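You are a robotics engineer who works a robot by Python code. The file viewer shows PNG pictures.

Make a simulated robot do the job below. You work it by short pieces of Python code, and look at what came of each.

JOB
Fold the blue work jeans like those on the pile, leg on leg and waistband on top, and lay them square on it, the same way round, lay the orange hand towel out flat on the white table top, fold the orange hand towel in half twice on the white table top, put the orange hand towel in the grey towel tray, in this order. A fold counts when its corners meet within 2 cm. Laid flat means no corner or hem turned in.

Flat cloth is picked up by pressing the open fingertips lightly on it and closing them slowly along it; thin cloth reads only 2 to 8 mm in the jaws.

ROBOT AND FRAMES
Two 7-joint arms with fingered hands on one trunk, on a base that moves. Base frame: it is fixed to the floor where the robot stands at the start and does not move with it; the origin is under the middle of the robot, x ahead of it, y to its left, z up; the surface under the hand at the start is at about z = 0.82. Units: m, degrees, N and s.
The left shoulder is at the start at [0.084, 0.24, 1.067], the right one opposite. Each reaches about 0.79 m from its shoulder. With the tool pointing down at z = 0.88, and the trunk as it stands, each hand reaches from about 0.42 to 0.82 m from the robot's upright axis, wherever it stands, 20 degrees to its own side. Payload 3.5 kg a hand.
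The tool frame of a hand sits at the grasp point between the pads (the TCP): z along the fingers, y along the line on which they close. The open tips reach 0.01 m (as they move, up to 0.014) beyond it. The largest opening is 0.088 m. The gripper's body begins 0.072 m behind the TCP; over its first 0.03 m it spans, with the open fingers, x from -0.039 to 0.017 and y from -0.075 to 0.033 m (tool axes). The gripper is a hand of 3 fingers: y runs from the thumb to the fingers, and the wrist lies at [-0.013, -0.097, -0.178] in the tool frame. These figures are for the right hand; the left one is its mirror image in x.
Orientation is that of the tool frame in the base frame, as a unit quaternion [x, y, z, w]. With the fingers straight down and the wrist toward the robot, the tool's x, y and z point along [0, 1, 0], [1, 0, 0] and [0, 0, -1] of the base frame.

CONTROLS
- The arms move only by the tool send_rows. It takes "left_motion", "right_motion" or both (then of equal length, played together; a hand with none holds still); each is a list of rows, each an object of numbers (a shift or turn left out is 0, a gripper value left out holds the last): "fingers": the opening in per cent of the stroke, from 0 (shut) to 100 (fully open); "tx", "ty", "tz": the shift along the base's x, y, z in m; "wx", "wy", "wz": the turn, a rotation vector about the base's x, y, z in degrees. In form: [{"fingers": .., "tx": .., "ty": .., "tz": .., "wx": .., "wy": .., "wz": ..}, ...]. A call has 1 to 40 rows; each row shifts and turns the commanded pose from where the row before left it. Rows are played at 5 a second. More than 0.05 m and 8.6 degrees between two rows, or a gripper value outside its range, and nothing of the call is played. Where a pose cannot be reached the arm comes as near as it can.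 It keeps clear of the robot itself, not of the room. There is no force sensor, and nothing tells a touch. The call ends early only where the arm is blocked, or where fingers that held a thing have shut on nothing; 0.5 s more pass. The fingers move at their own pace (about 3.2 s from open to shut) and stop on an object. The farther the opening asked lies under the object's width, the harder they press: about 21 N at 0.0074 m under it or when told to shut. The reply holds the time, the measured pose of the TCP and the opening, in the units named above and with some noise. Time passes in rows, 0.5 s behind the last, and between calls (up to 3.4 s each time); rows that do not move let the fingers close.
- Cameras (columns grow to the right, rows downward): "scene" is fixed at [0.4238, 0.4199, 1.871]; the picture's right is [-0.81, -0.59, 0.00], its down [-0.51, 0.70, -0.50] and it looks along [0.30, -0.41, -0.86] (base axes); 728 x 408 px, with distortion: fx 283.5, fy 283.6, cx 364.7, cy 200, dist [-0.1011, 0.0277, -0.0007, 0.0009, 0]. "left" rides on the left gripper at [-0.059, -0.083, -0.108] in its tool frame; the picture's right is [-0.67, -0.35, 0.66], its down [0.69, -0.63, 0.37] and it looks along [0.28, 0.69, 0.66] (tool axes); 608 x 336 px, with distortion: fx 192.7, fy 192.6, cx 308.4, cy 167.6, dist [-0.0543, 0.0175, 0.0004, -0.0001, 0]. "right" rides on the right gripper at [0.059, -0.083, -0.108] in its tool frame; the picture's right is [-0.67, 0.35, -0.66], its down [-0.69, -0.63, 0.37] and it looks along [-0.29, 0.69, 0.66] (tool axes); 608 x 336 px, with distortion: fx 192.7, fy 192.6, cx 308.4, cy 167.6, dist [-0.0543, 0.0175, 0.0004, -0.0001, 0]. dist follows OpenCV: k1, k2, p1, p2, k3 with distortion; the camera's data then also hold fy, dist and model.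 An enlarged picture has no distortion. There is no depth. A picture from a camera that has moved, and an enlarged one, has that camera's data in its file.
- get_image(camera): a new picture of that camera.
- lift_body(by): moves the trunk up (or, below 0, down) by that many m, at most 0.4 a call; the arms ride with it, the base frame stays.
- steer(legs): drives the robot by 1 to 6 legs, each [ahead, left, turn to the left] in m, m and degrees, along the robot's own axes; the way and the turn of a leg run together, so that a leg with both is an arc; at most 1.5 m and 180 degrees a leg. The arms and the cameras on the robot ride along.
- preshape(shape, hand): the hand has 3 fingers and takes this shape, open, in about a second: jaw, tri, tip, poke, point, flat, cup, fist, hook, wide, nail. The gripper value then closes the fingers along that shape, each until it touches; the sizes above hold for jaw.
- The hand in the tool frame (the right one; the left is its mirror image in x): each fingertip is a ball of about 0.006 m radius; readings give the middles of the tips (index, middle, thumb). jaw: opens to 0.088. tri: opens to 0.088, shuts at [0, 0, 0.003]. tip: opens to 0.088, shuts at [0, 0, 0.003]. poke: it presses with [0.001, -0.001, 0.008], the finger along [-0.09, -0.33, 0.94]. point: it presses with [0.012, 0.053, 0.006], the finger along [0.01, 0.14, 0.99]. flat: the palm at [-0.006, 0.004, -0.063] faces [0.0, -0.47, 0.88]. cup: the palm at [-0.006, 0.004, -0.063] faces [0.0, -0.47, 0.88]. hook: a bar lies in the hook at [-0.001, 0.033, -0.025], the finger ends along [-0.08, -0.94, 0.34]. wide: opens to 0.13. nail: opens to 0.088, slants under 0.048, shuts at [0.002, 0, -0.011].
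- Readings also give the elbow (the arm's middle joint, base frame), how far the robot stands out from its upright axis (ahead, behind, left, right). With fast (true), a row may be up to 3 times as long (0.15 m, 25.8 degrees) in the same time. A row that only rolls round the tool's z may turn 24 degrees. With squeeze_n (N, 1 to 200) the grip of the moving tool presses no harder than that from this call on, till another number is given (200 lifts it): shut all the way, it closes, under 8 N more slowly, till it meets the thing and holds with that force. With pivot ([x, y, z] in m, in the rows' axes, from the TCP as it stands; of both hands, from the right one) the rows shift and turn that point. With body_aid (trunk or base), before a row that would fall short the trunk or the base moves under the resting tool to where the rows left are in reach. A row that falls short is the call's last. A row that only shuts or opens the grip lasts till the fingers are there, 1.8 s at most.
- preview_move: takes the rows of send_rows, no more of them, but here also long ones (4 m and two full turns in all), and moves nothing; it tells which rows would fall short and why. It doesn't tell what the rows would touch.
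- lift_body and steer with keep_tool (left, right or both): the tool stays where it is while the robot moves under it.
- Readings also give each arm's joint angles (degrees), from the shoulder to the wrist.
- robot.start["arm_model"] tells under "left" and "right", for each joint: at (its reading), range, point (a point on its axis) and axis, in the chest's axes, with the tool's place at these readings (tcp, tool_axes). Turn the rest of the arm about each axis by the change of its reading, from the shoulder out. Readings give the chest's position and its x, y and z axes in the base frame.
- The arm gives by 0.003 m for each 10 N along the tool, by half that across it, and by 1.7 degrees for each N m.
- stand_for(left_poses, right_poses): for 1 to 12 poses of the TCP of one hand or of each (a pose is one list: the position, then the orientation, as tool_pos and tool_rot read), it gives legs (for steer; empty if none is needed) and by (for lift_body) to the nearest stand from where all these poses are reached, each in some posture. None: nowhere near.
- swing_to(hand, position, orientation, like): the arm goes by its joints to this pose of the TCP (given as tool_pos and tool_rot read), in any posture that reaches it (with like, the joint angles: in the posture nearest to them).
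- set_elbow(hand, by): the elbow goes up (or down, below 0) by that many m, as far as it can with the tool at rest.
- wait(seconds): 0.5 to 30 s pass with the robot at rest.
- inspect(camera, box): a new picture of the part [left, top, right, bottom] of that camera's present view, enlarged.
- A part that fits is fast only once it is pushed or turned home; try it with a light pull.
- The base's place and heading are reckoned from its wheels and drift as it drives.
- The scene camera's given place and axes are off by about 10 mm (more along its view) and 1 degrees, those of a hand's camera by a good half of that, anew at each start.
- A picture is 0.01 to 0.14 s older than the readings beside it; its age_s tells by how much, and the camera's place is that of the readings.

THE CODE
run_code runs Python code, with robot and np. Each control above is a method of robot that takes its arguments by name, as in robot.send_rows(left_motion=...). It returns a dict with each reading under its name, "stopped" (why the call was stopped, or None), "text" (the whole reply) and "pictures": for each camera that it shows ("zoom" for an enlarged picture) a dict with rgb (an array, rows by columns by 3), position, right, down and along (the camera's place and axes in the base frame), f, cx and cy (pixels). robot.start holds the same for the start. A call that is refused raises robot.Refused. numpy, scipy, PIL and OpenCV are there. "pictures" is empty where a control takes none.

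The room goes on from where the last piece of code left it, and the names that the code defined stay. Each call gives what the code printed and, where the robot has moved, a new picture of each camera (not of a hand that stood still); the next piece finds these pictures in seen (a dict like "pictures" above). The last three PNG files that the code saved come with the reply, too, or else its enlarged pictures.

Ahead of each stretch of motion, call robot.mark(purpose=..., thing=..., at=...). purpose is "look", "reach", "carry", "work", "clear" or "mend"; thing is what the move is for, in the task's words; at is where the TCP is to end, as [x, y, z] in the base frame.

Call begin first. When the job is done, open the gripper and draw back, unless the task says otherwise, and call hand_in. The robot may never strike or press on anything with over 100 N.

Request:
begin()

```text
The code runs in /workdir/runs/start0.
clock: 0.0
left_tool_pos: [0.4357, 0.3542, 1.0613]
left_tool_rot: [0.707, 0.707, 0.0, 0.0]
left_finger_gap: 0.0878
left_shape: jaw
left_fingertips: [[-0.005, 0.0492, 0.0008], [0.0091, 0.0493, 0.0032], [0.0006, -0.0503, 0.0011]]
left_joint angles: [17.5, 98.7, 28.8, 123.3, 121.8, -101.1, 73.0]
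left_elbow: [0.132, 0.533, 1.126]
right_tool_pos: [0.4047, -0.0075, 1.0653]
right_tool_rot: [0.706, 0.708, -0.001, 0.0]
right_finger_gap: 0.0876
right_shape: jaw
right_fingertips: [[0.0049, 0.0484, 0.0021], [-0.0082, 0.0497, 0.003], [-0.0005, -0.05, 0.0008]]
right_joint angles: [133.6, 49.7, -76.9, 123.7, -126.3, 109.7, -111.7]
right_elbow: [0.336, -0.306, 1.269]
trunk travel left (down, up): [-0.158, 0.297]
robot x, y, heading: [-0.0018, 0.0007, -0.2]
stands out: [0.5, 0.23, 0.6, 0.36]
chest position: [0.0428, 0.0014, 1.0759]
chest axes: [[0.9725, -0.0003, -0.2329], [0.0, 1.0, -0.0013], [0.2329, 0.0013, 0.9725]]
at 0 s; pictures: scene, right, left
```

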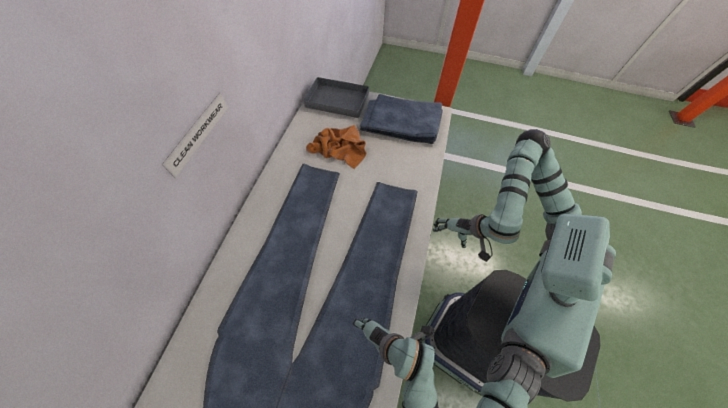

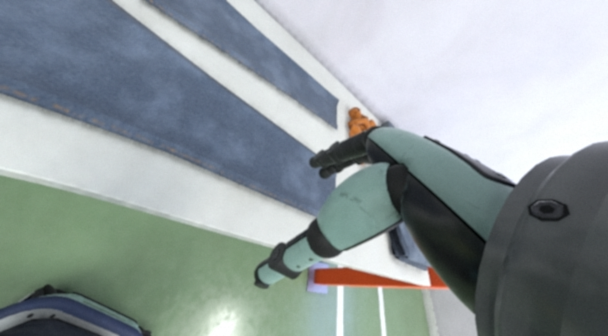

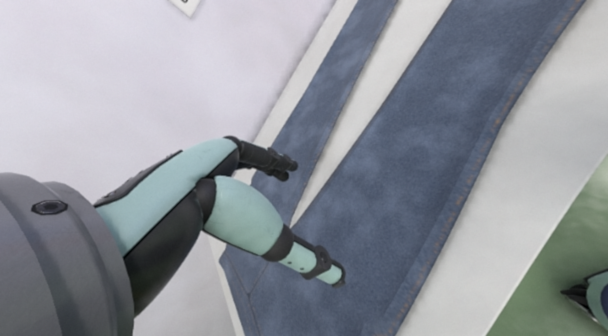

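```python
import json
print(robot.start.keys())
for k,v in robot.start['pictures'].items():
    print(k,{a:(b if a!='rgb' else b.shape) for a,b in v.items()})
print(robot.start['arm_model'])
from PIL import Image
r=robot.inspect(camera='scene',box=[290,60,470,190])
Image.fromarray(r['pictures']['zoom']['rgb']).save('a.png')
print({a:(b if a!='rgb' else b.shape) for a,b in r['pictures']['zoom'].items()})
r=robot.inspect(camera='scene',box=[350,85,455,155])
Image.fromarray(r['pictures']['zoom']['rgb']).save('b.png')
r=robot.inspect(camera='scene',box=[130,140,460,408])
Image.fromarray(r['pictures']['zoom']['rgb']).save('c.png')
```

```text
dict_keys(['stopped', 'text', 'clock', 'left_tool_pos', 'left_tool_rot', 'left_finger_gap', 'left_shape', 'left_fingertips', 'left_joint angles', 'left_elbow', 'right_tool_pos', 'right_tool_rot', 'right_finger_gap', 'right_shape', 'right_fingertips', 'right_joint angles', 'right_elbow', 'trunk travel left (down, up)', 'robot x, y, heading', 'stands out', 'chest position', 'chest axes', 'pictures', 'arm_model'])
scene {'position': array([0.4238, 0.4199, 1.871 ]), 'right': array([-0.8077, -0.5895,  0.    ]), 'down': array([-0.5093,  0.6977, -0.5038]), 'along': array([ 0.297 , -0.4069, -0.8638]), 'f': 283.5, 'cx': 364.7, 'cy': 200.0, 'fy': 283.6, 'dist': array([-0.1011,  0.0277, -0.0007,  0.0009,  0.    ]), 'model': 'radial', 'age_s': 0.099, 'rgb': (408, 728, 3)}
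right {'position': array([0.3213, 0.0518, 1.1727]), 'right': array([ 0.3508, -0.668 ,  0.6564]), 'down': array([-0.6297, -0.687 , -0.3627]), 'along': array([ 0.6931, -0.2861, -0.6616]), 'f': 192.7, 'cx': 308.4, 'cy': 167.6, 'fy': 192.6, 'dist': array([-0.0543,  0.0175,  0.0004, -0.0001,  0.    ]), 'model': 'radial', 'age_s': 0.038, 'rgb': (336, 608, 3)}
left {'position': array([0.352 , 0.2951, 1.1687]), 'right': array([-0.3496, -0.6699, -0.6549]), 'down': array([-0.629 ,  0.6859, -0.3659]), 'along': array([ 0.6944,  0.284 , -0.6613]), 'f': 192.7, 'cx': 308.4, 'cy': 167.6, 'fy': 192.6, 'dist': array([-0.0543,  0.0175,  0.0004, -0.0001,  0.    ]), 'model': 'radial', 'age_s': 0.034, 'rgb': (336, 608, 3)}
{'left': {'at': [17.52, 98.66, 28.84, 123.31, 121.79, -101.14, 72.98], 'range': [[-66.0, 170.0], [-23.0, 147.0], [-147.0, 147.0], [2.0, 144.0], [-164.0, 164.0], [-164.0, 164.0], [-172.0, 172.0]], 'point': [[0.0364, 0.1716, 0.0008], [0.0423, 0.2387, 0.0018], [0.0463, 0.3278, 0.0161], [0.0754, 0.5316, 0.0701], [0.1379, 0.4925, 0.1314], [0.2453, 0.3637, 0.2298], [0.2878, 0.3638, 0.1949]], 'axis': [[0.0012, -0.955, -0.2967], [0.9527, -0.089, 0.2904], [-0.0438, -0.9864, -0.1586], [0.7229, 0.0782, -0.6865], [-0.5522, 0.6626, -0.506], [-0.9116, -0.2525, -0.3243], [-0.7736, -0.0019, 0.6337]], 'slides': [False, False, False, False, False, False, False], 'tcp': [0.3815, 0.3514, 0.0799], 'tool_axes': [[0.0, 1.0, 0.0031], [0.9717, -0.0007, 0.2364], [0.2364, 0.003, -0.9716]]}, 'right': {'at': [133.63, 49.71, -76.88, 123.68, -126.28, 109.69, -111.75], 'range': [[-66.0, 170.0], [-23.0, 147.0], [-147.0, 147.0], [2.0, 144.0], [-164.0, 164.0], [-164.0, 164.0], [-172.0, 172.0]], 'point': [[0.0365, -0.1744, 0.0004], [0.0508, -0.2319, 0.0325], [0.1057, -0.2628, 0.0972], [0.2403, -0.3079, 0.2557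], [0.2445, -0.2121, 0.2607], [0.2147, -0.0233, 0.2257], [0.2572, -0.0232, 0.1908]], 'axis': [[-0.0006, -0.9557, 0.2943], [0.6922, -0.2128, -0.6896], [0.6082, -0.3424, 0.7161], [-0.7623, -0.0004, 0.6472], [-0.1532, 0.9717, -0.1797], [-0.125, 0.3214, -0.9387], [0.7724, 0.0017, -0.6351]], 'slides': [False, False, False, False, False, False, False], 'tcp': [0.3506, -0.0102, 0.0756], 'tool_axes': [[-0.0016, 1.0, 0.0008], [0.9721, 0.0013, 0.2347], [0.2346, 0.0012, -0.9721]]}}
{'position': array([0.4238, 0.4199, 1.871 ]), 'right': array([-0.8077, -0.5895,  0.    ]), 'down': array([-0.5093,  0.6977, -0.5038]), 'along': array([ 0.297 , -0.4069, -0.8638]), 'f': 858.1, 'cx': 315.5, 'cy': 438.9, 'age_s': 0.099, 'rgb': (409, 728, 3)}
at 0 s; pictures: a.png, b.png, c.png
```

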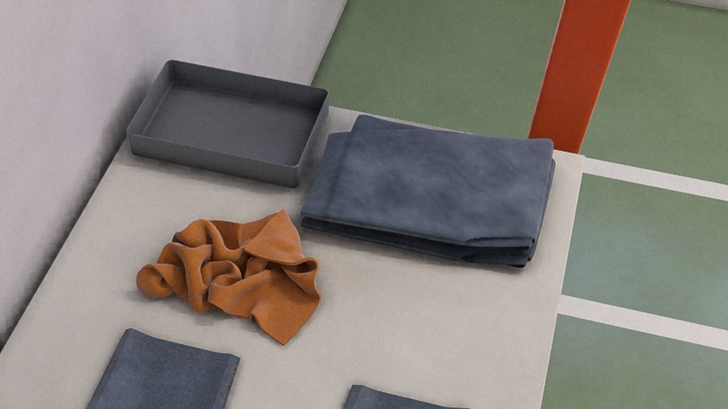

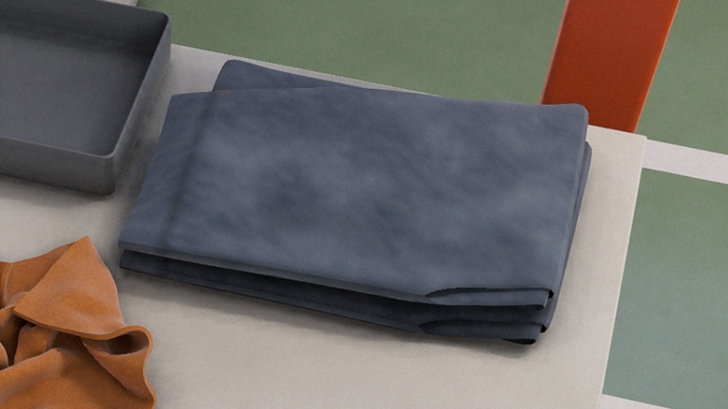

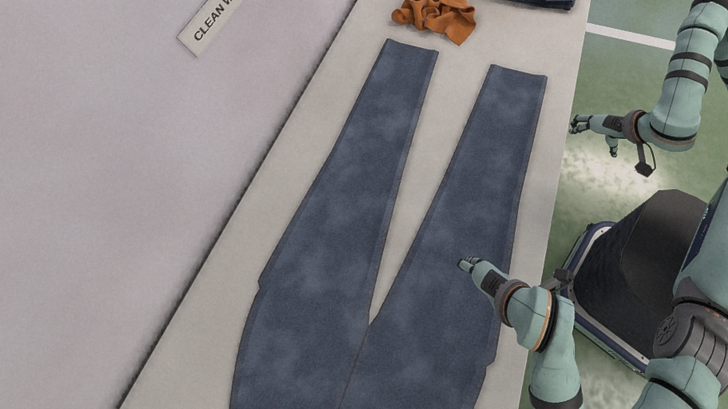

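```python
import cv2
from PIL import Image, ImageDraw
from scipy.spatial.transform import Rotation as Rot
def Rcam(c): return np.array([c['right'],c['down'],c['along']])
def proj(c,P):
    P=np.asarray(P,float); sh=P.shape[:-1]
    q=(P.reshape(-1,3)-np.asarray(c['position']))@Rcam(c).T
    z=np.where(q[:,2]>1e-3,q[:,2],np.nan)
    x=q[:,0]/z; y=q[:,1]/z
    d=c.get('dist')
    if d is not None:
        k1,k2,p1,p2,k3=d; r2=x*x+y*y
        s=1+k1*r2+k2*r2*r2+k3*r2**3
        x,y=x*s+2*p1*x*y+p2*(r2+2*x*x), y*s+p1*(r2+2*y*y)+2*p2*x*y
    return np.stack([c['f']*x+c['cx'],c.get('fy',c['f'])*y+c['cy']],-1).reshape(*sh,2)
def ray(c,uv):
    K=np.array([[c['f'],0,c['cx']],[0,c.get('fy',c['f']),c['cy']],[0,0,1.]])
    d=c.get('dist')
    if d is None: n=np.array([(uv[0]-c['cx'])/c['f'],(uv[1]-c['cy'])/c['f']])
    else: n=cv2.undistortPointsIter(np.array([[uv]],float),K,np.array(d,float),None,None,(3,100,1e-9))[0,0]
    v=np.array([n[0],n[1],1.])@Rcam(c)
    return v/np.linalg.norm(v)
def hit(c,uv,z):
    v=ray(c,uv); p=np.asarray(c['position']); return p+v*(z-p[2])/v[2]
def tri(obs):
    A=np.zeros((3,3));b=np.zeros(3)
    for c,uv in obs:
        v=ray(c,uv);M=np.eye(3)-np.outer(v,v);A+=M;b+=M@np.asarray(c['position'])
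    P=np.linalg.solve(A,b)
    return P,[float(np.linalg.norm(np.cross(P-c['position'],ray(c,uv)))) for c,uv in obs]
def ortho(c,xr,yr,z=0.82,res=0.002,grid=0.1,name=None,pts=None):
    # image: up = +x, left = +y
    ys=np.arange(yr[1],yr[0],-res); xs=np.arange(xr[1],xr[0],-res)
    Y,X=np.meshgrid(ys,xs)
    uv=proj(c,np.stack([X,Y,np.full_like(X,z)],-1)).astype(np.float32)
    uv=np.nan_to_num(uv,nan=-10)
    im=cv2.remap(c['rgb'],uv[...,0],uv[...,1],cv2.INTER_CUBIC)
    I=Image.fromarray(im); 
    if grid:
        D=ImageDraw.Draw(I,'RGBA')
        for x in np.arange(np.ceil(xr[0]/grid)*grid,xr[1],grid):
            v=(xr[1]-x)/res; D.line([(0,v),(I.width,v)],fill=(255,255,0,70)); D.text((2,v),'%.2f'%x,fill=(255,0,0))
        for y in np.arange(np.ceil(yr[0]/grid)*grid,yr[1],grid):
            u=(yr[1]-y)/res; D.line([(u,0),(u,I.height)],fill=(255,255,0,70)); D.text((u+2,2),'%.2f'%y,fill=(255,0,0))
        for p in (pts or []):
            u=(yr[1]-p[1])/res; v=(xr[1]-p[0])/res
            D.ellipse([u-3,v-3,u+3,v+3],outline=(0,255,0))
    if name: I.save(name)
    return I
S0=robot.start['pictures']
ortho(S0['scene'],(0.3,1.3),(-1.2,1.0),name='a.png')
ortho(S0['left'],(0.3,1.3),(-0.3,1.3),name='b.png')
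ortho(S0['right'],(0.3,1.3),(-1.2,0.6),name='c.png')
```

```text
at 0 s; pictures: a.png, b.png, c.png
```

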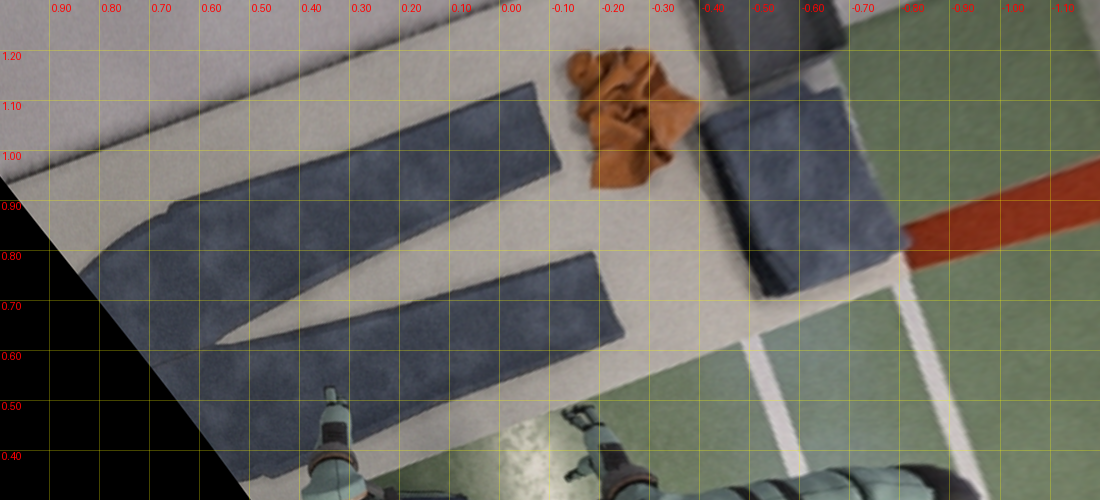

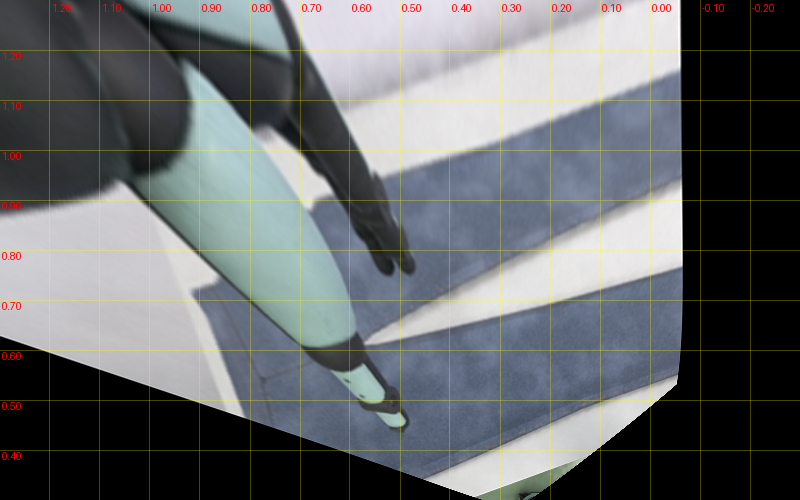

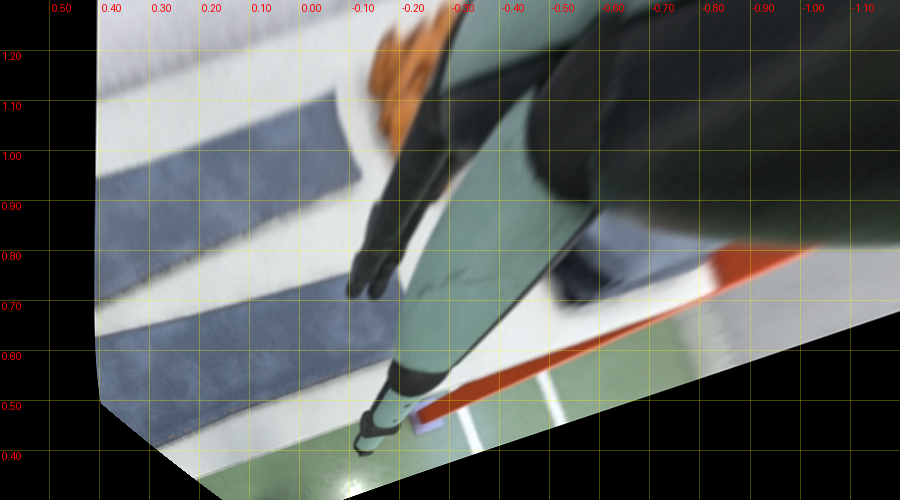

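```python
TH=np.radians(20.2)
RT=np.array([[np.cos(TH),-np.sin(TH),0],[np.sin(TH),np.cos(TH),0],[0,0,1]])
def T2B(p): return np.asarray(p,float)@RT.T
def B2T(p): return np.asarray(p,float)@RT
def zoom(cam,box): return robot.inspect(camera=cam,box=[int(round(b)) for b in box])['pictures']['zoom']
def orthoT(cs,xr,yr,z=0.82,res=0.002,grid=0.1,name=None,pts=None,gain=1.0):
    if isinstance(cs,dict): cs=[cs]
    ys=np.arange(yr[1],yr[0],-res); xs=np.arange(xr[1],xr[0],-res)
    Y,X=np.meshgrid(ys,xs)
    P=T2B(np.stack([X,Y,np.full_like(X,z)],-1))
    im=np.zeros(X.shape+(3,),np.uint8)
    for c in cs:
        uv=np.nan_to_num(proj(c,P),nan=-10).astype(np.float32)
        h,w=c['rgb'].shape[:2]
        m=(uv[...,0]>=0)&(uv[...,0]<w-1)&(uv[...,1]>=0)&(uv[...,1]<h-1)
        t=cv2.remap(c['rgb'],uv[...,0],uv[...,1],cv2.INTER_CUBIC)
        im[m]=t[m]
    if gain!=1: im=np.clip(im.astype(float)*gain,0,255).astype(np.uint8)
    I=Image.fromarray(im)
    D=ImageDraw.Draw(I,'RGBA')
    if grid:
        for x in np.arange(np.ceil(xr[0]/grid)*grid,xr[1],grid):
            v=(xr[1]-x)/res; D.line([(0,v),(I.width,v)],fill=(255,255,0,60)); D.text((2,v),'%.2f'%x,fill=(255,0,0))
        for y in np.arange(np.ceil(yr[0]/grid)*grid,yr[1],grid):
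            u=(yr[1]-y)/res; D.line([(u,0),(u,I.height)],fill=(255,255,0,60)); D.text((u+2,2),'%.2f'%y,fill=(255,0,0))
    for p in (pts or []):
        u=(yr[1]-p[1])/res; v=(xr[1]-p[0])/res
        D.ellipse([u-3,v-3,u+3,v+3],outline=(0,255,0))
    if name: I.save(name)
    return I
def mosaic(boxes=None):
    cs=[robot.get_image(camera='scene')['pictures']['scene']]
    for b in boxes or [[130,270,375,408],[220,270,465,408],[200,170,445,308],[250,70,495,208]]:
        cs.append(zoom('scene',b))
    return cs
M0=mosaic()
orthoT(M0,(0.3,1.3),(-1.15,0.85),res=0.0015,name='a.png',gain=1.3)
z1=zoom('scene',[395,110,455,150]); Image.fromarray(np.clip(z1['rgb']*1.8,0,255).astype(np.uint8)).save('b.png')
z2=zoom('scene',[350,90,410,140]); Image.fromarray(np.clip(z2['rgb']*1.8,0,255).astype(np.uint8)).save('c.png')
```

```text
at 0 s; pictures: a.png, b.png, c.png
```

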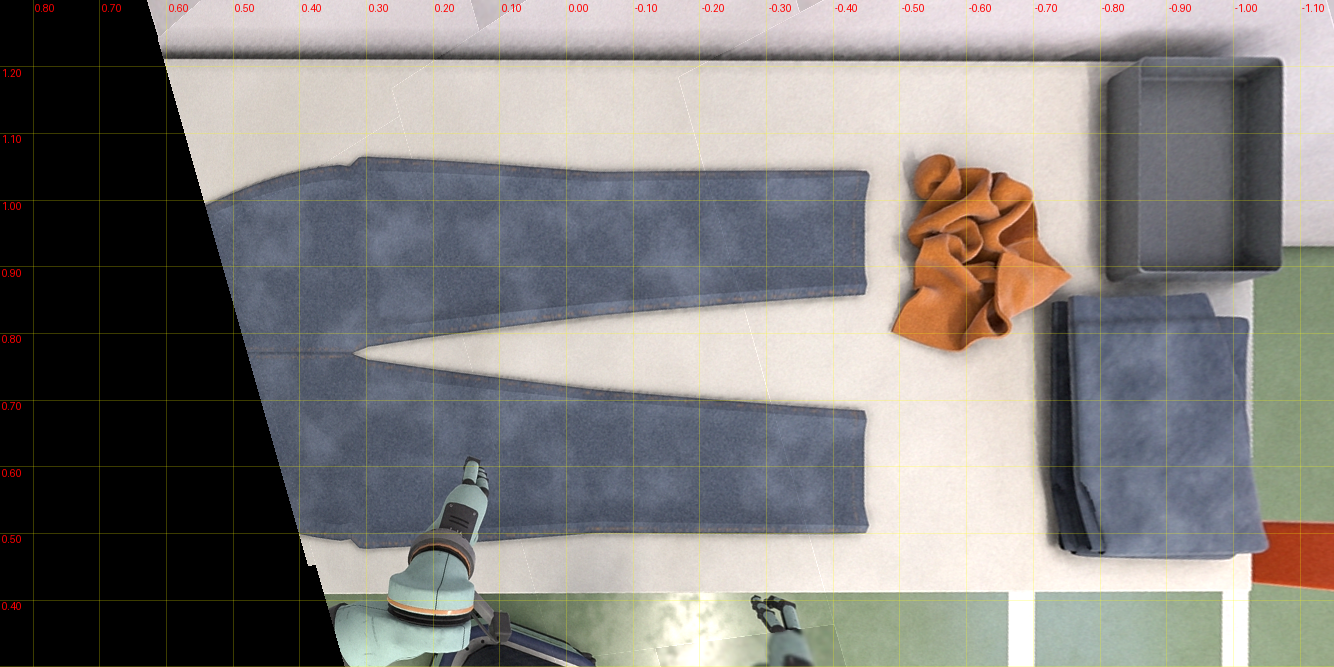

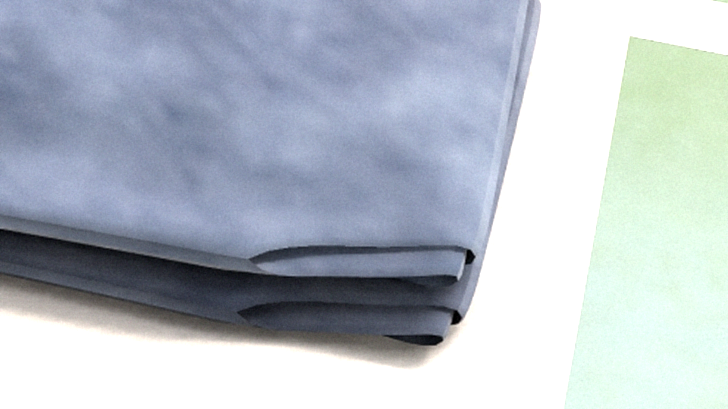

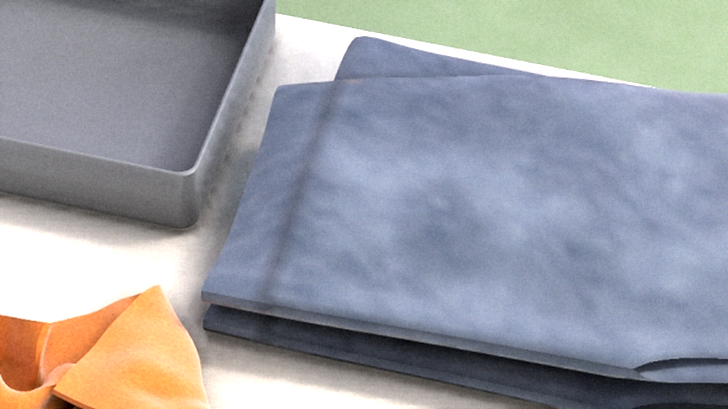

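```python
z1=zoom('scene',[390,200,660,408]); Image.fromarray(np.clip(z1['rgb']*1.4,0,255).astype(np.uint8)).save('a.png')
z2=zoom('scene',[355,110,445,150]); g=(255*(z2['rgb']/255.)**0.45); Image.fromarray(np.clip((g-40)*1.8,0,255).astype(np.uint8)).save('b.png')
z3=zoom('left',[170,200,370,336]); 
orthoT([S0['left'],z3],(0.35,1.25),(-0.1,0.9),res=0.0012,name='c.png')
def quatT(yaw=0,pitch=0,roll=0):
    # tool orientation: start fingers down, wrist toward robot in table axes; pitch>0 fingers lean ahead; roll about ahead axis; then yaw about z
    R0=np.array([[0,1,0],[1,0,0],[0,0,-1.]]).T
    R=RT@Rot.from_euler('z',yaw,degrees=True).as_matrix()@Rot.from_euler('x',roll,degrees=True).as_matrix()@Rot.from_euler('y',-pitch,degrees=True).as_matrix()@R0
    return Rot.from_matrix(R).as_quat()
def poseT(p,*a): return list(T2B(p))+list(quatT(*a))
for yl,yr in [(0.56,-0.42),(0.45,-0.3)]:
    r=robot.stand_for(left_poses=[poseT([0.97,yl,0.825]),poseT([0.77,yl,1.02],0,20),poseT([0.56,yl,0.84],0,45)],right_poses=[poseT([1.03,yr,0.825]),poseT([0.77,yr,1.07],0,20),poseT([0.5,yr,0.84],0,45)])
    print(r['text'])
```

```text
legs: None
by: None
legs: [[0.3, 0.15, 0.0], [0.0, 0.0, 30.0]]
by: 0.0
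at 0 s; pictures: scene, a.png, b.png, c.png
```

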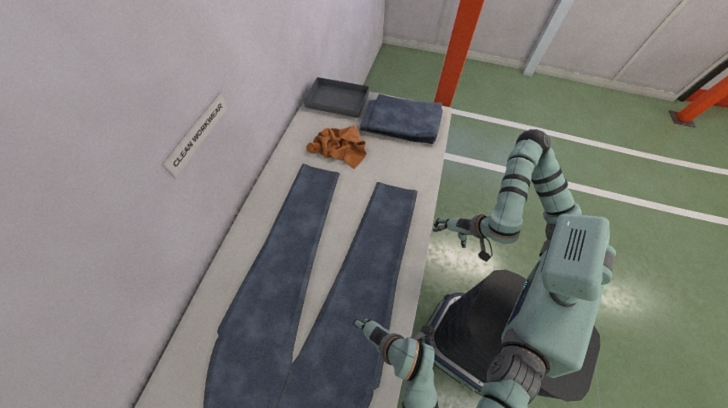

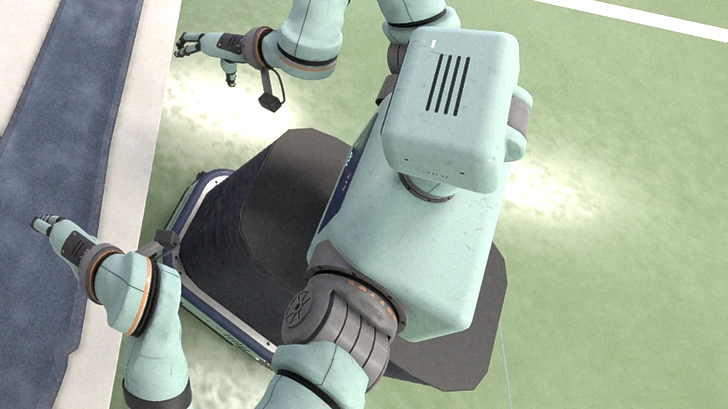

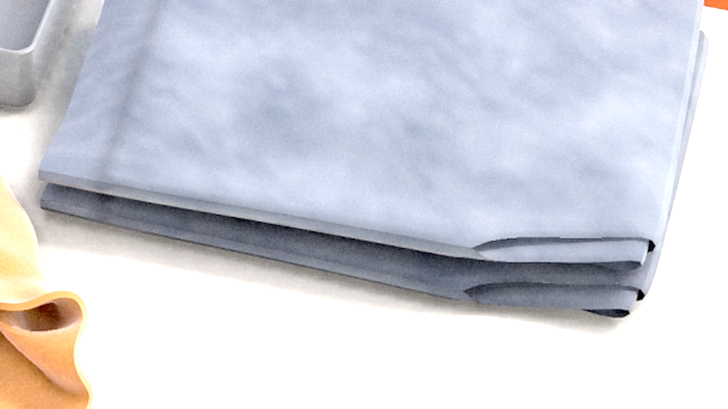

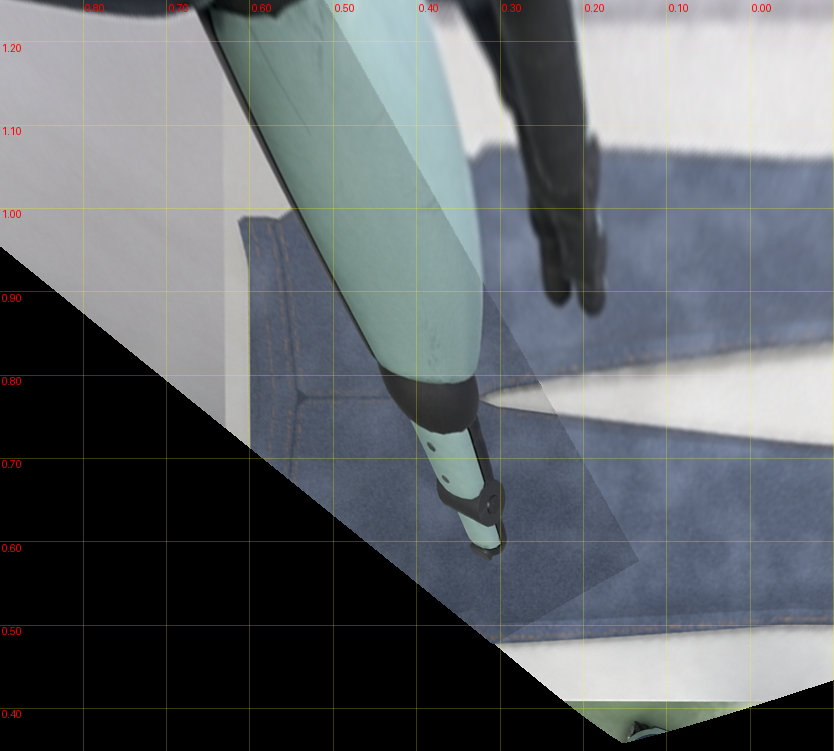

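```python
z1=zoom('scene',[400,230,640,408]); z1b=dict(z1); z1b['rgb']=(255*(z1['rgb']/255.)**0.6).astype(np.uint8)
ims=[ortho(z1b,(-0.45,0.5),(-0.45,0.45),z=z,res=0.002) for z in (0.2,0.45,0.65)]
W=Image.new('RGB',(sum(i.width for i in ims),ims[0].height)); x=0
for i in ims: W.paste(i,(x,0)); x+=i.width
W.save('a.png')
Image.fromarray(z1b['rgb']).resize((1456,818),Image.LANCZOS).save('b.png')
for p in ([0.45,0,-0.24],[0.38,0,-0.24],[0.33,0,-0.24]):
    r=robot.preview_move(left_motion=[dict(tx=p[0],ty=0,tz=p[2])])
    print(r['text']); print(r.keys())
```

```text
left hand would fall short: row 1 (row 1: the arm is stretched; short by 0.125 m and 0.0 degrees; no clear posture reaches the last pose from here; it does with the base 0.1 m ahead and 0.0 to the left and the trunk moved by -0.15; with body_aid the robot looks for a place from which the rows are in reach)
left fingertips at the last pose, as now bent (base frame): [[0.933, 0.348, 0.821], [0.934, 0.362, 0.82], [0.834, 0.353, 0.822]]
dict_keys(['stopped', 'text', 'left hand would fall short', 'left fingertips at the last pose, as now bent (base frame)', 'pictures'])
left hand would fall short: row 1 (row 1: the arm is stretched; short by 0.05 m and 0.0 degrees; the last pose is in reach with the trunk moved by -0.1 m; with body_aid the robot looks for a place from which the rows are in reach)
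left fingertips at the last pose, as now bent (base frame): [[0.863, 0.348, 0.821], [0.864, 0.362, 0.82], [0.764, 0.353, 0.822]]
dict_keys(['stopped', 'text', 'left hand would fall short', 'left fingertips at the last pose, as now bent (base frame)', 'pictures'])
every row is in reach
left fingertips at the last pose, as now bent (base frame): [[0.813, 0.348, 0.821], [0.814, 0.362, 0.82], [0.714, 0.353, 0.822]]
dict_keys(['stopped', 'text', 'every row is in reach', 'left fingertips at the last pose, as now bent (base frame)', 'pictures'])
at 0 s; pictures: scene, a.png, b.png
```

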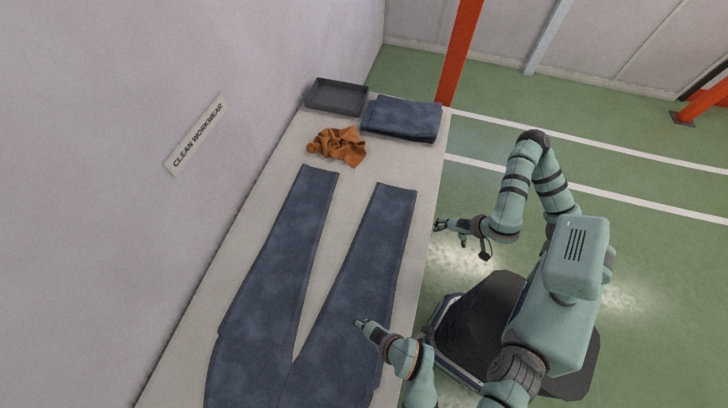

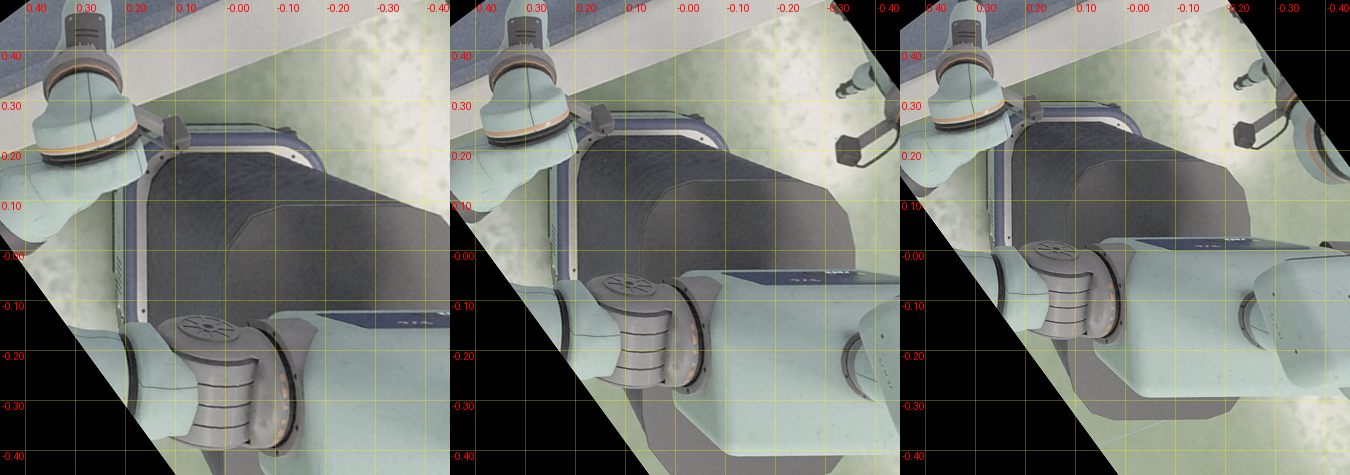

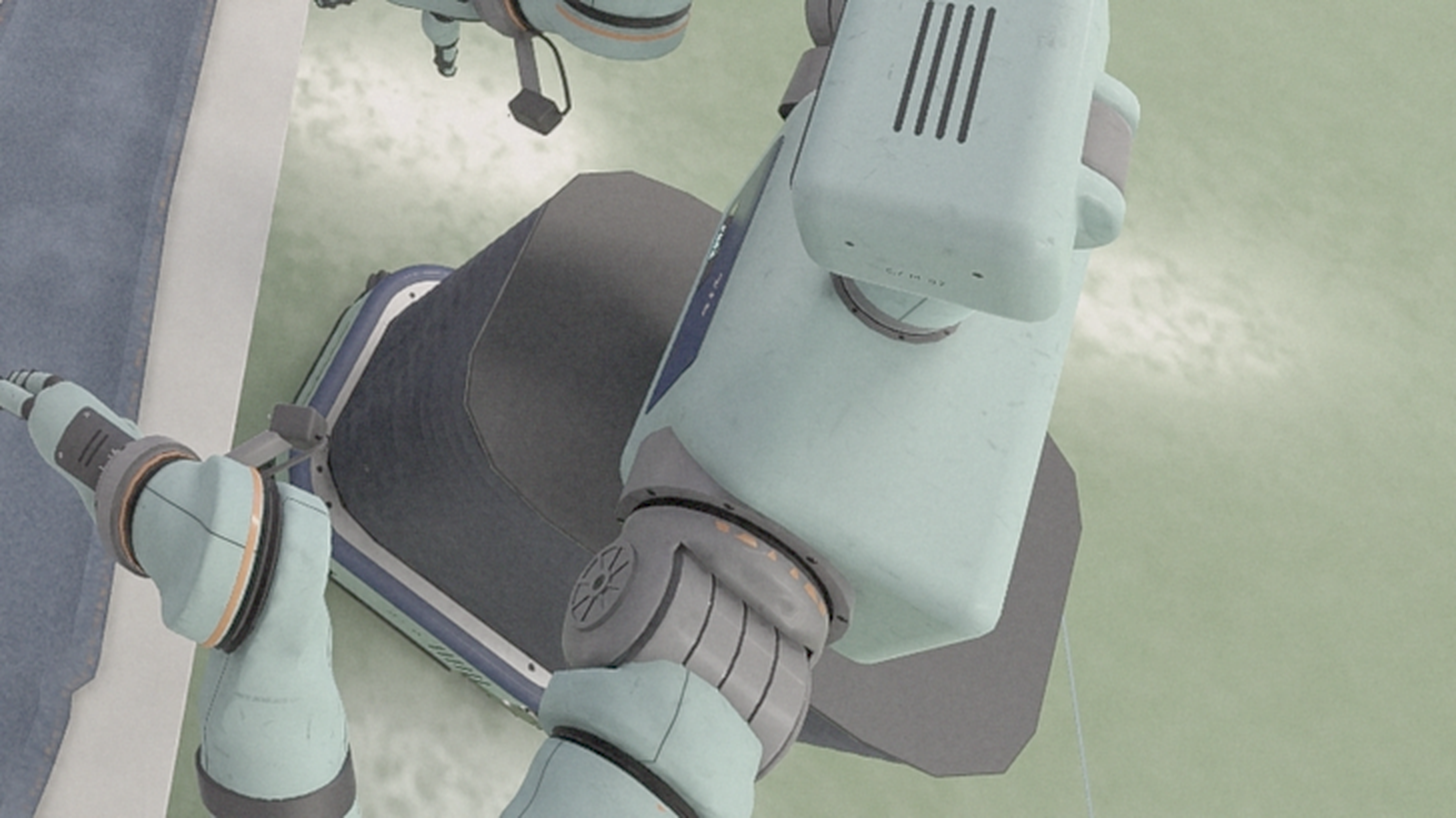

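```python
ST=dict(robot.start)
R0=np.array([[0,1,0],[1,0,0],[0,0,-1.]]).T
def Rrel(yaw=0,pitch=0,roll=0):
    return Rot.from_euler('z',yaw,degrees=True).as_matrix()@Rot.from_euler('x',roll,degrees=True).as_matrix()@Rot.from_euler('y',-pitch,degrees=True).as_matrix()@R0
def rowto(p0,R_0,p1,R_1):
    w=Rot.from_matrix(R_1@R_0.T).as_rotvec(degrees=True); d=np.asarray(p1)-np.asarray(p0)
    return dict(tx=float(d[0]),ty=float(d[1]),tz=float(d[2]),wx=float(w[0]),wy=float(w[1]),wz=float(w[2]))
def prev(hand,p,R):
    row=rowto(ST[hand+'_tool_pos'],Rot.from_quat(ST[hand+'_tool_rot']).as_matrix(),p,R)
    r=robot.preview_move(**{hand+'_motion':[row]})
    return r['text'].split('\n')[0]
import re
for (y,yaw,pitch,roll) in [(0.38,0,0,0),(0.38,20,0,0),(0.38,20,15,0),(0.48,25,0,0),(0.48,25,15,0),(0.24,0,0,0)]:
    for x in (0.78,0.81,0.84,0.87):
        t=prev('left',[x,y,0.825],Rrel(yaw,pitch,roll))
        m=re.search(r'short by ([\d.]+) m',t)
        print(y,yaw,pitch,x,m.group(1) if m else t, '|', t.split(';')[2:4])
```

```text
0.38 0 0 0.78 0.018 | [' the last pose is in reach with the trunk moved by -0.15 m', ' with body_aid the robot looks for a place from which the rows are in reach)']
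0.38 0 0 0.81 0.05 | [' the last pose is in reach with the trunk moved by -0.1 m', ' with body_aid the robot looks for a place from which the rows are in reach)']
0.38 0 0 0.84 0.082 | [' the last pose is in reach with the trunk moved by -0.15 m', ' with body_aid the robot looks for a place from which the rows are in reach)']
0.38 0 0 0.87 0.113 | [' no clear posture reaches the last pose from here', ' it does with the base 0.1 m ahead and 0.0 to the left and the trunk moved by -0.15']
0.38 20 0 0.78 0.011 | [' the last pose is in reach with the trunk moved by -0.1 m', ' with body_aid the robot looks for a place from which the rows are in reach)']
0.38 20 0 0.81 0.043 | [' the last pose is in reach with the trunk moved by -0.1 m', ' with body_aid the robot looks for a place from which the rows are in reach)']
0.38 20 0 0.84 0.075 | [' the last pose is in reach with the trunk moved by -0.15 m', ' with body_aid the robot looks for a place from which the rows are in reach)']
0.38 20 0 0.87 0.106 | [' no clear posture reaches the last pose from here', ' it does with the base 0.1 m ahead and 0.0 to the left and the trunk moved by -0.15']
0.38 20 15 0.78 every row is in reach | []
0.38 20 15 0.81 every row is in reach | []
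0.38 20 15 0.84 0.035 | [' the last pose is in reach with the trunk moved by -0.15 m', ' with body_aid the robot looks for a place from which the rows are in reach)']
0.38 20 15 0.87 0.068 | [' the last pose is in reach with the trunk moved by -0.1 m', ' with body_aid the robot looks for a place from which the rows are in reach)']
0.48 25 0 0.78 0.041 | [' the last pose is in reach with the trunk moved by -0.1 m', ' with body_aid the robot looks for a place from which the rows are in reach)']
0.48 25 0 0.81 0.071 | [' the last pose is in reach with the trunk moved by -0.15 m', ' with body_aid the robot looks for a place from which the rows are in reach)']
0.48 25 0 0.84 0.102 | [' no clear posture reaches the last pose from here', ' it does with the base 0.1 m ahead and 0.0 to the left and the trunk moved by -0.15']
0.48 25 0 0.87 0.133 | [' no clear posture reaches the last pose from here', ' it does with the base 0.2 m ahead and 0.0 to the left']
0.48 25 15 0.78 every row is in reach | []
0.48 25 15 0.81 0.031 | [' the last pose is in reach with the trunk moved by -0.15 m', ' with body_aid the robot looks for a place from which the rows are in reach)']
0.48 25 15 0.84 0.064 | [' the last pose is in reach with the trunk moved by -0.1 m', ' with body_aid the robot looks for a place from which the rows are in reach)']
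0.48 25 15 0.87 0.095 | [' no clear posture reaches the last pose from here', ' it does with the base 0.1 m ahead and 0.0 to the left and the trunk moved by -0.15']
0.24 0 0 0.78 every row is in reach | []
0.24 0 0 0.81 0.028 | [' the last pose is in reach with the trunk moved by -0.15 m', ' with body_aid the robot looks for a place from which the rows are in reach)']
0.24 0 0 0.84 0.062 | [' the last pose is in reach with the trunk moved by -0.1 m', ' with body_aid the robot looks for a place from which the rows are in reach)']
0.24 0 0 0.87 0.094 | [' no clear posture reaches the last pose from here', ' it does with the base 0.1 m ahead and 0.0 to the left and the trunk moved by -0.15']
at 0 s; pictures: scene
```

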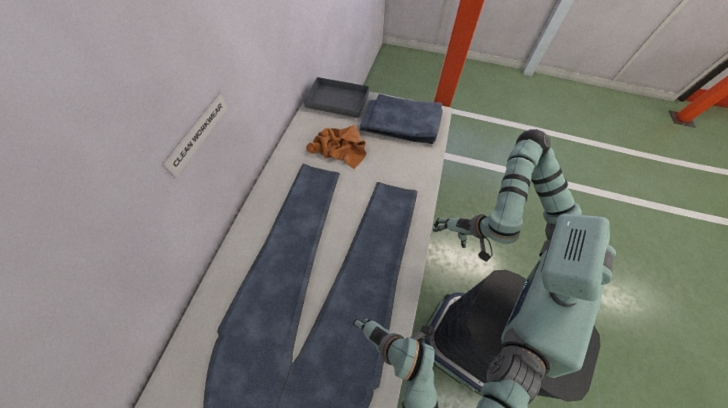

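```python
def toolRT(st,h): return np.array(st[h+'_tool_pos']),Rot.from_quat(st[h+'_tool_rot']).as_matrix()
def tips(st,h):
    p,R=toolRT(st,h); return p+np.array(st[h+'_fingertips'])@R.T
def drawpts(c,P,rad=None,gamma=1.0):
    I=Image.fromarray((255*(c['rgb']/255.)**gamma).astype(np.uint8)); D=ImageDraw.Draw(I)
    for p in P:
        u,v=proj(c,p); r=3 if rad is None else rad*c['f']/((np.array(p)-c['position'])@c['along'])
        D.ellipse([u-r,v-r,u+r,v+r],outline=(255,0,0))
    return I
def zoomat(cam,c,P,w):
    u,v=proj(c,P); H,W=c['rgb'].shape[:2]; h=w*H/W
    l=min(max(u-w/2,0),W-w); t=min(max(v-h/2,0),H-h)
    return zoom(cam,[l,t,l+w,t+h])
def tile(ims,n=2,name=None):
    w=max(i.width for i in ims);h=max(i.height for i in ims)
    W=Image.new('RGB',(w*n,h*((len(ims)+n-1)//n)))
    for k,i in enumerate(ims): W.paste(i,((k%n)*w,(k//n)*h))
    if name: W.save(name)
    return W
Z0={}
ims=[]
for h in ('left','right'):
    Z0['s'+h]=zoomat('scene',S0['scene'],tips(ST,h).mean(0),90); ims.append(drawpts(Z0['s'+h],tips(ST,h),0.006,0.7))
for h in ('left','right'):
    Z0[h]=zoomat(h,S0[h],tips(ST,h)[1:].mean(0),290); ims.append(drawpts(Z0[h],tips(ST,h),0.006,0.7))
tile(ims,2,'a.png')
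for k,c in Z0.items():
    h='left' if 'left' in k else 'right'
    print(k,proj(c,tips(ST,h)).round(1),c['f'])
```

```text
sleft [[300.8 120.4]
 [276.4 156.8]
 [531.5 326.6]] 2151.0
sright [[276.7 170.4]
 [289.2 145.1]
 [511.8 297.2]] 2220.2
left [[279.3  66.5]
 [263.6  88.8]
 [371.3 286.2]] 384.4
right [[327.5  68.9]
 [344.9  87.1]
 [238.2 287.1]] 386.8
at 0 s; pictures: a.png
```

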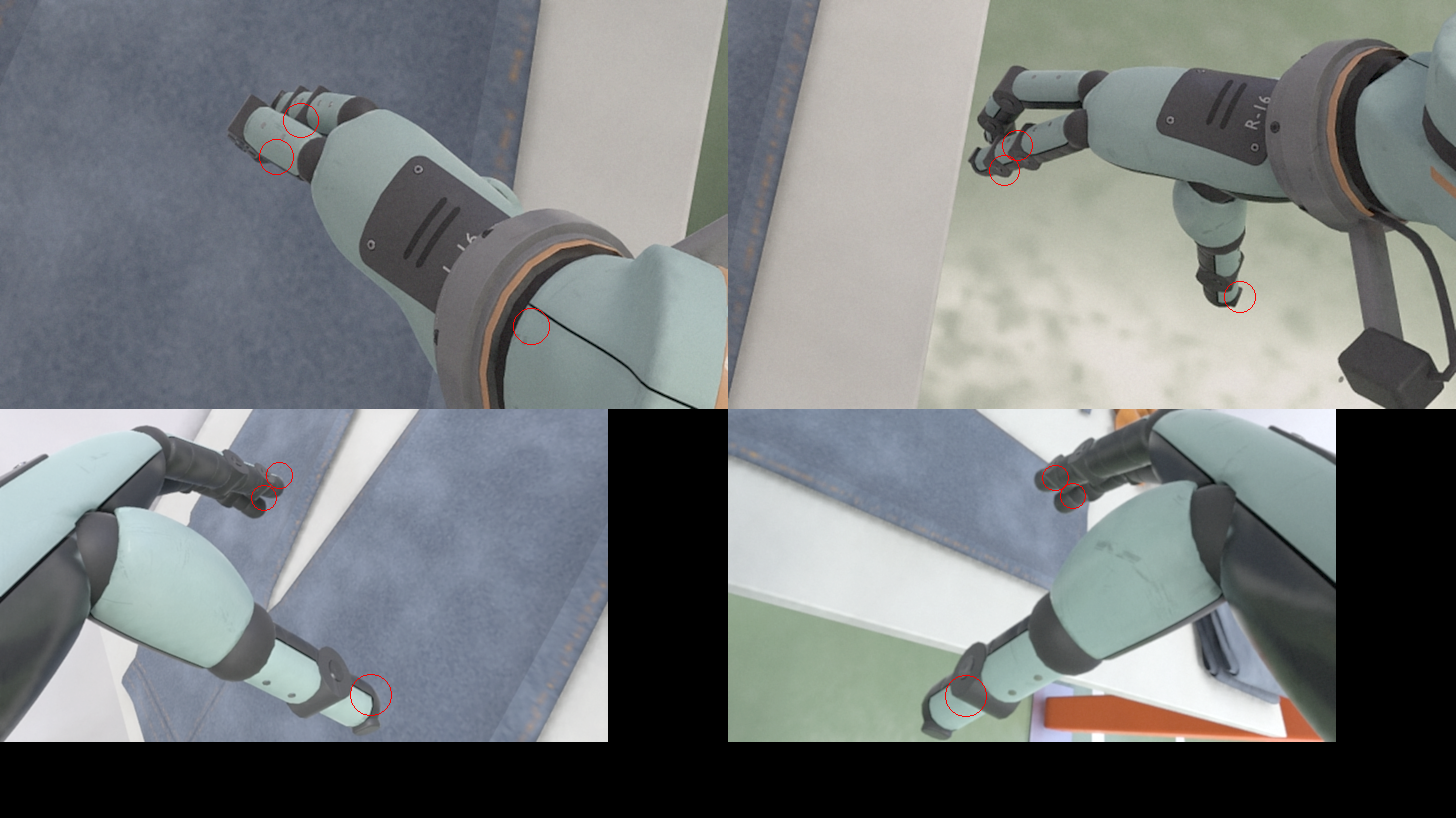

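```python
robot.mark(purpose='reach',thing='blue work jeans',at=list(T2B([1.0,0.52,0.83])))
r=robot.lift_body(by=-0.15); ST=dict(r); print(r['text'])
z1=zoom('scene',[400,200,660,408]); z1['rgb']=(255*(z1['rgb']/255.)**0.6).astype(np.uint8)
ims=[ortho(z1,(-0.45,0.5),(-0.45,0.45),z=z,res=0.002) for z in (0.55,0.65,0.75)]
tile(ims,3,'a.png')
Image.fromarray(z1['rgb']).resize((1456,818),Image.LANCZOS).save('b.png')
```

```text
clock: 2.0
left_tool_pos: [0.4334, 0.3545, 0.9415]
left_tool_rot: [0.708, 0.706, 0.002, -0.001]
left_finger_gap: 0.0878
left_shape: jaw
left_fingertips: [[-0.005, 0.0492, 0.0008], [0.0091, 0.0493, 0.0032], [0.0006, -0.0503, 0.0011]]
left_joint angles: [15.8, 93.2, 60.6, 128.3, 140.6, -125.9, 87.8]
left_elbow: [0.189, 0.538, 0.942]
right_tool_pos: [0.4345, -0.0079, 0.8902]
right_tool_rot: [0.706, 0.706, -0.042, -0.042]
right_finger_gap: 0.0878
right_shape: jaw
right_fingertips: [[0.0049, 0.0484, 0.0021], [-0.0082, 0.0497, 0.003], [-0.0005, -0.05, 0.0008]]
right_joint angles: [141.9, 50.6, -73.6, 126.6, -124.9, 115.4, -111.0]
right_elbow: [0.417, -0.303, 1.09]
right hand out of reach, approached as far as the arm can: row 1 (row 1: the arm would meet the robot's body; short by 0.028 m and 0.0 degrees)
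trunk travel left (down, up): [-0.036, 0.419]
robot x, y, heading: [-0.0019, 0.0007, -0.2]
stands out: [0.5, 0.25, 0.61, 0.36]
chest position: [0.1066, 0.0011, 0.9294]
chest axes: [[0.8956, -0.0005, -0.4449], [0.0, 1.0, -0.0012], [0.4449, 0.0011, 0.8956]]
the right hand was carried 0.03 m aside
at 2 s; pictures: scene, right, left, a.png, b.png
```

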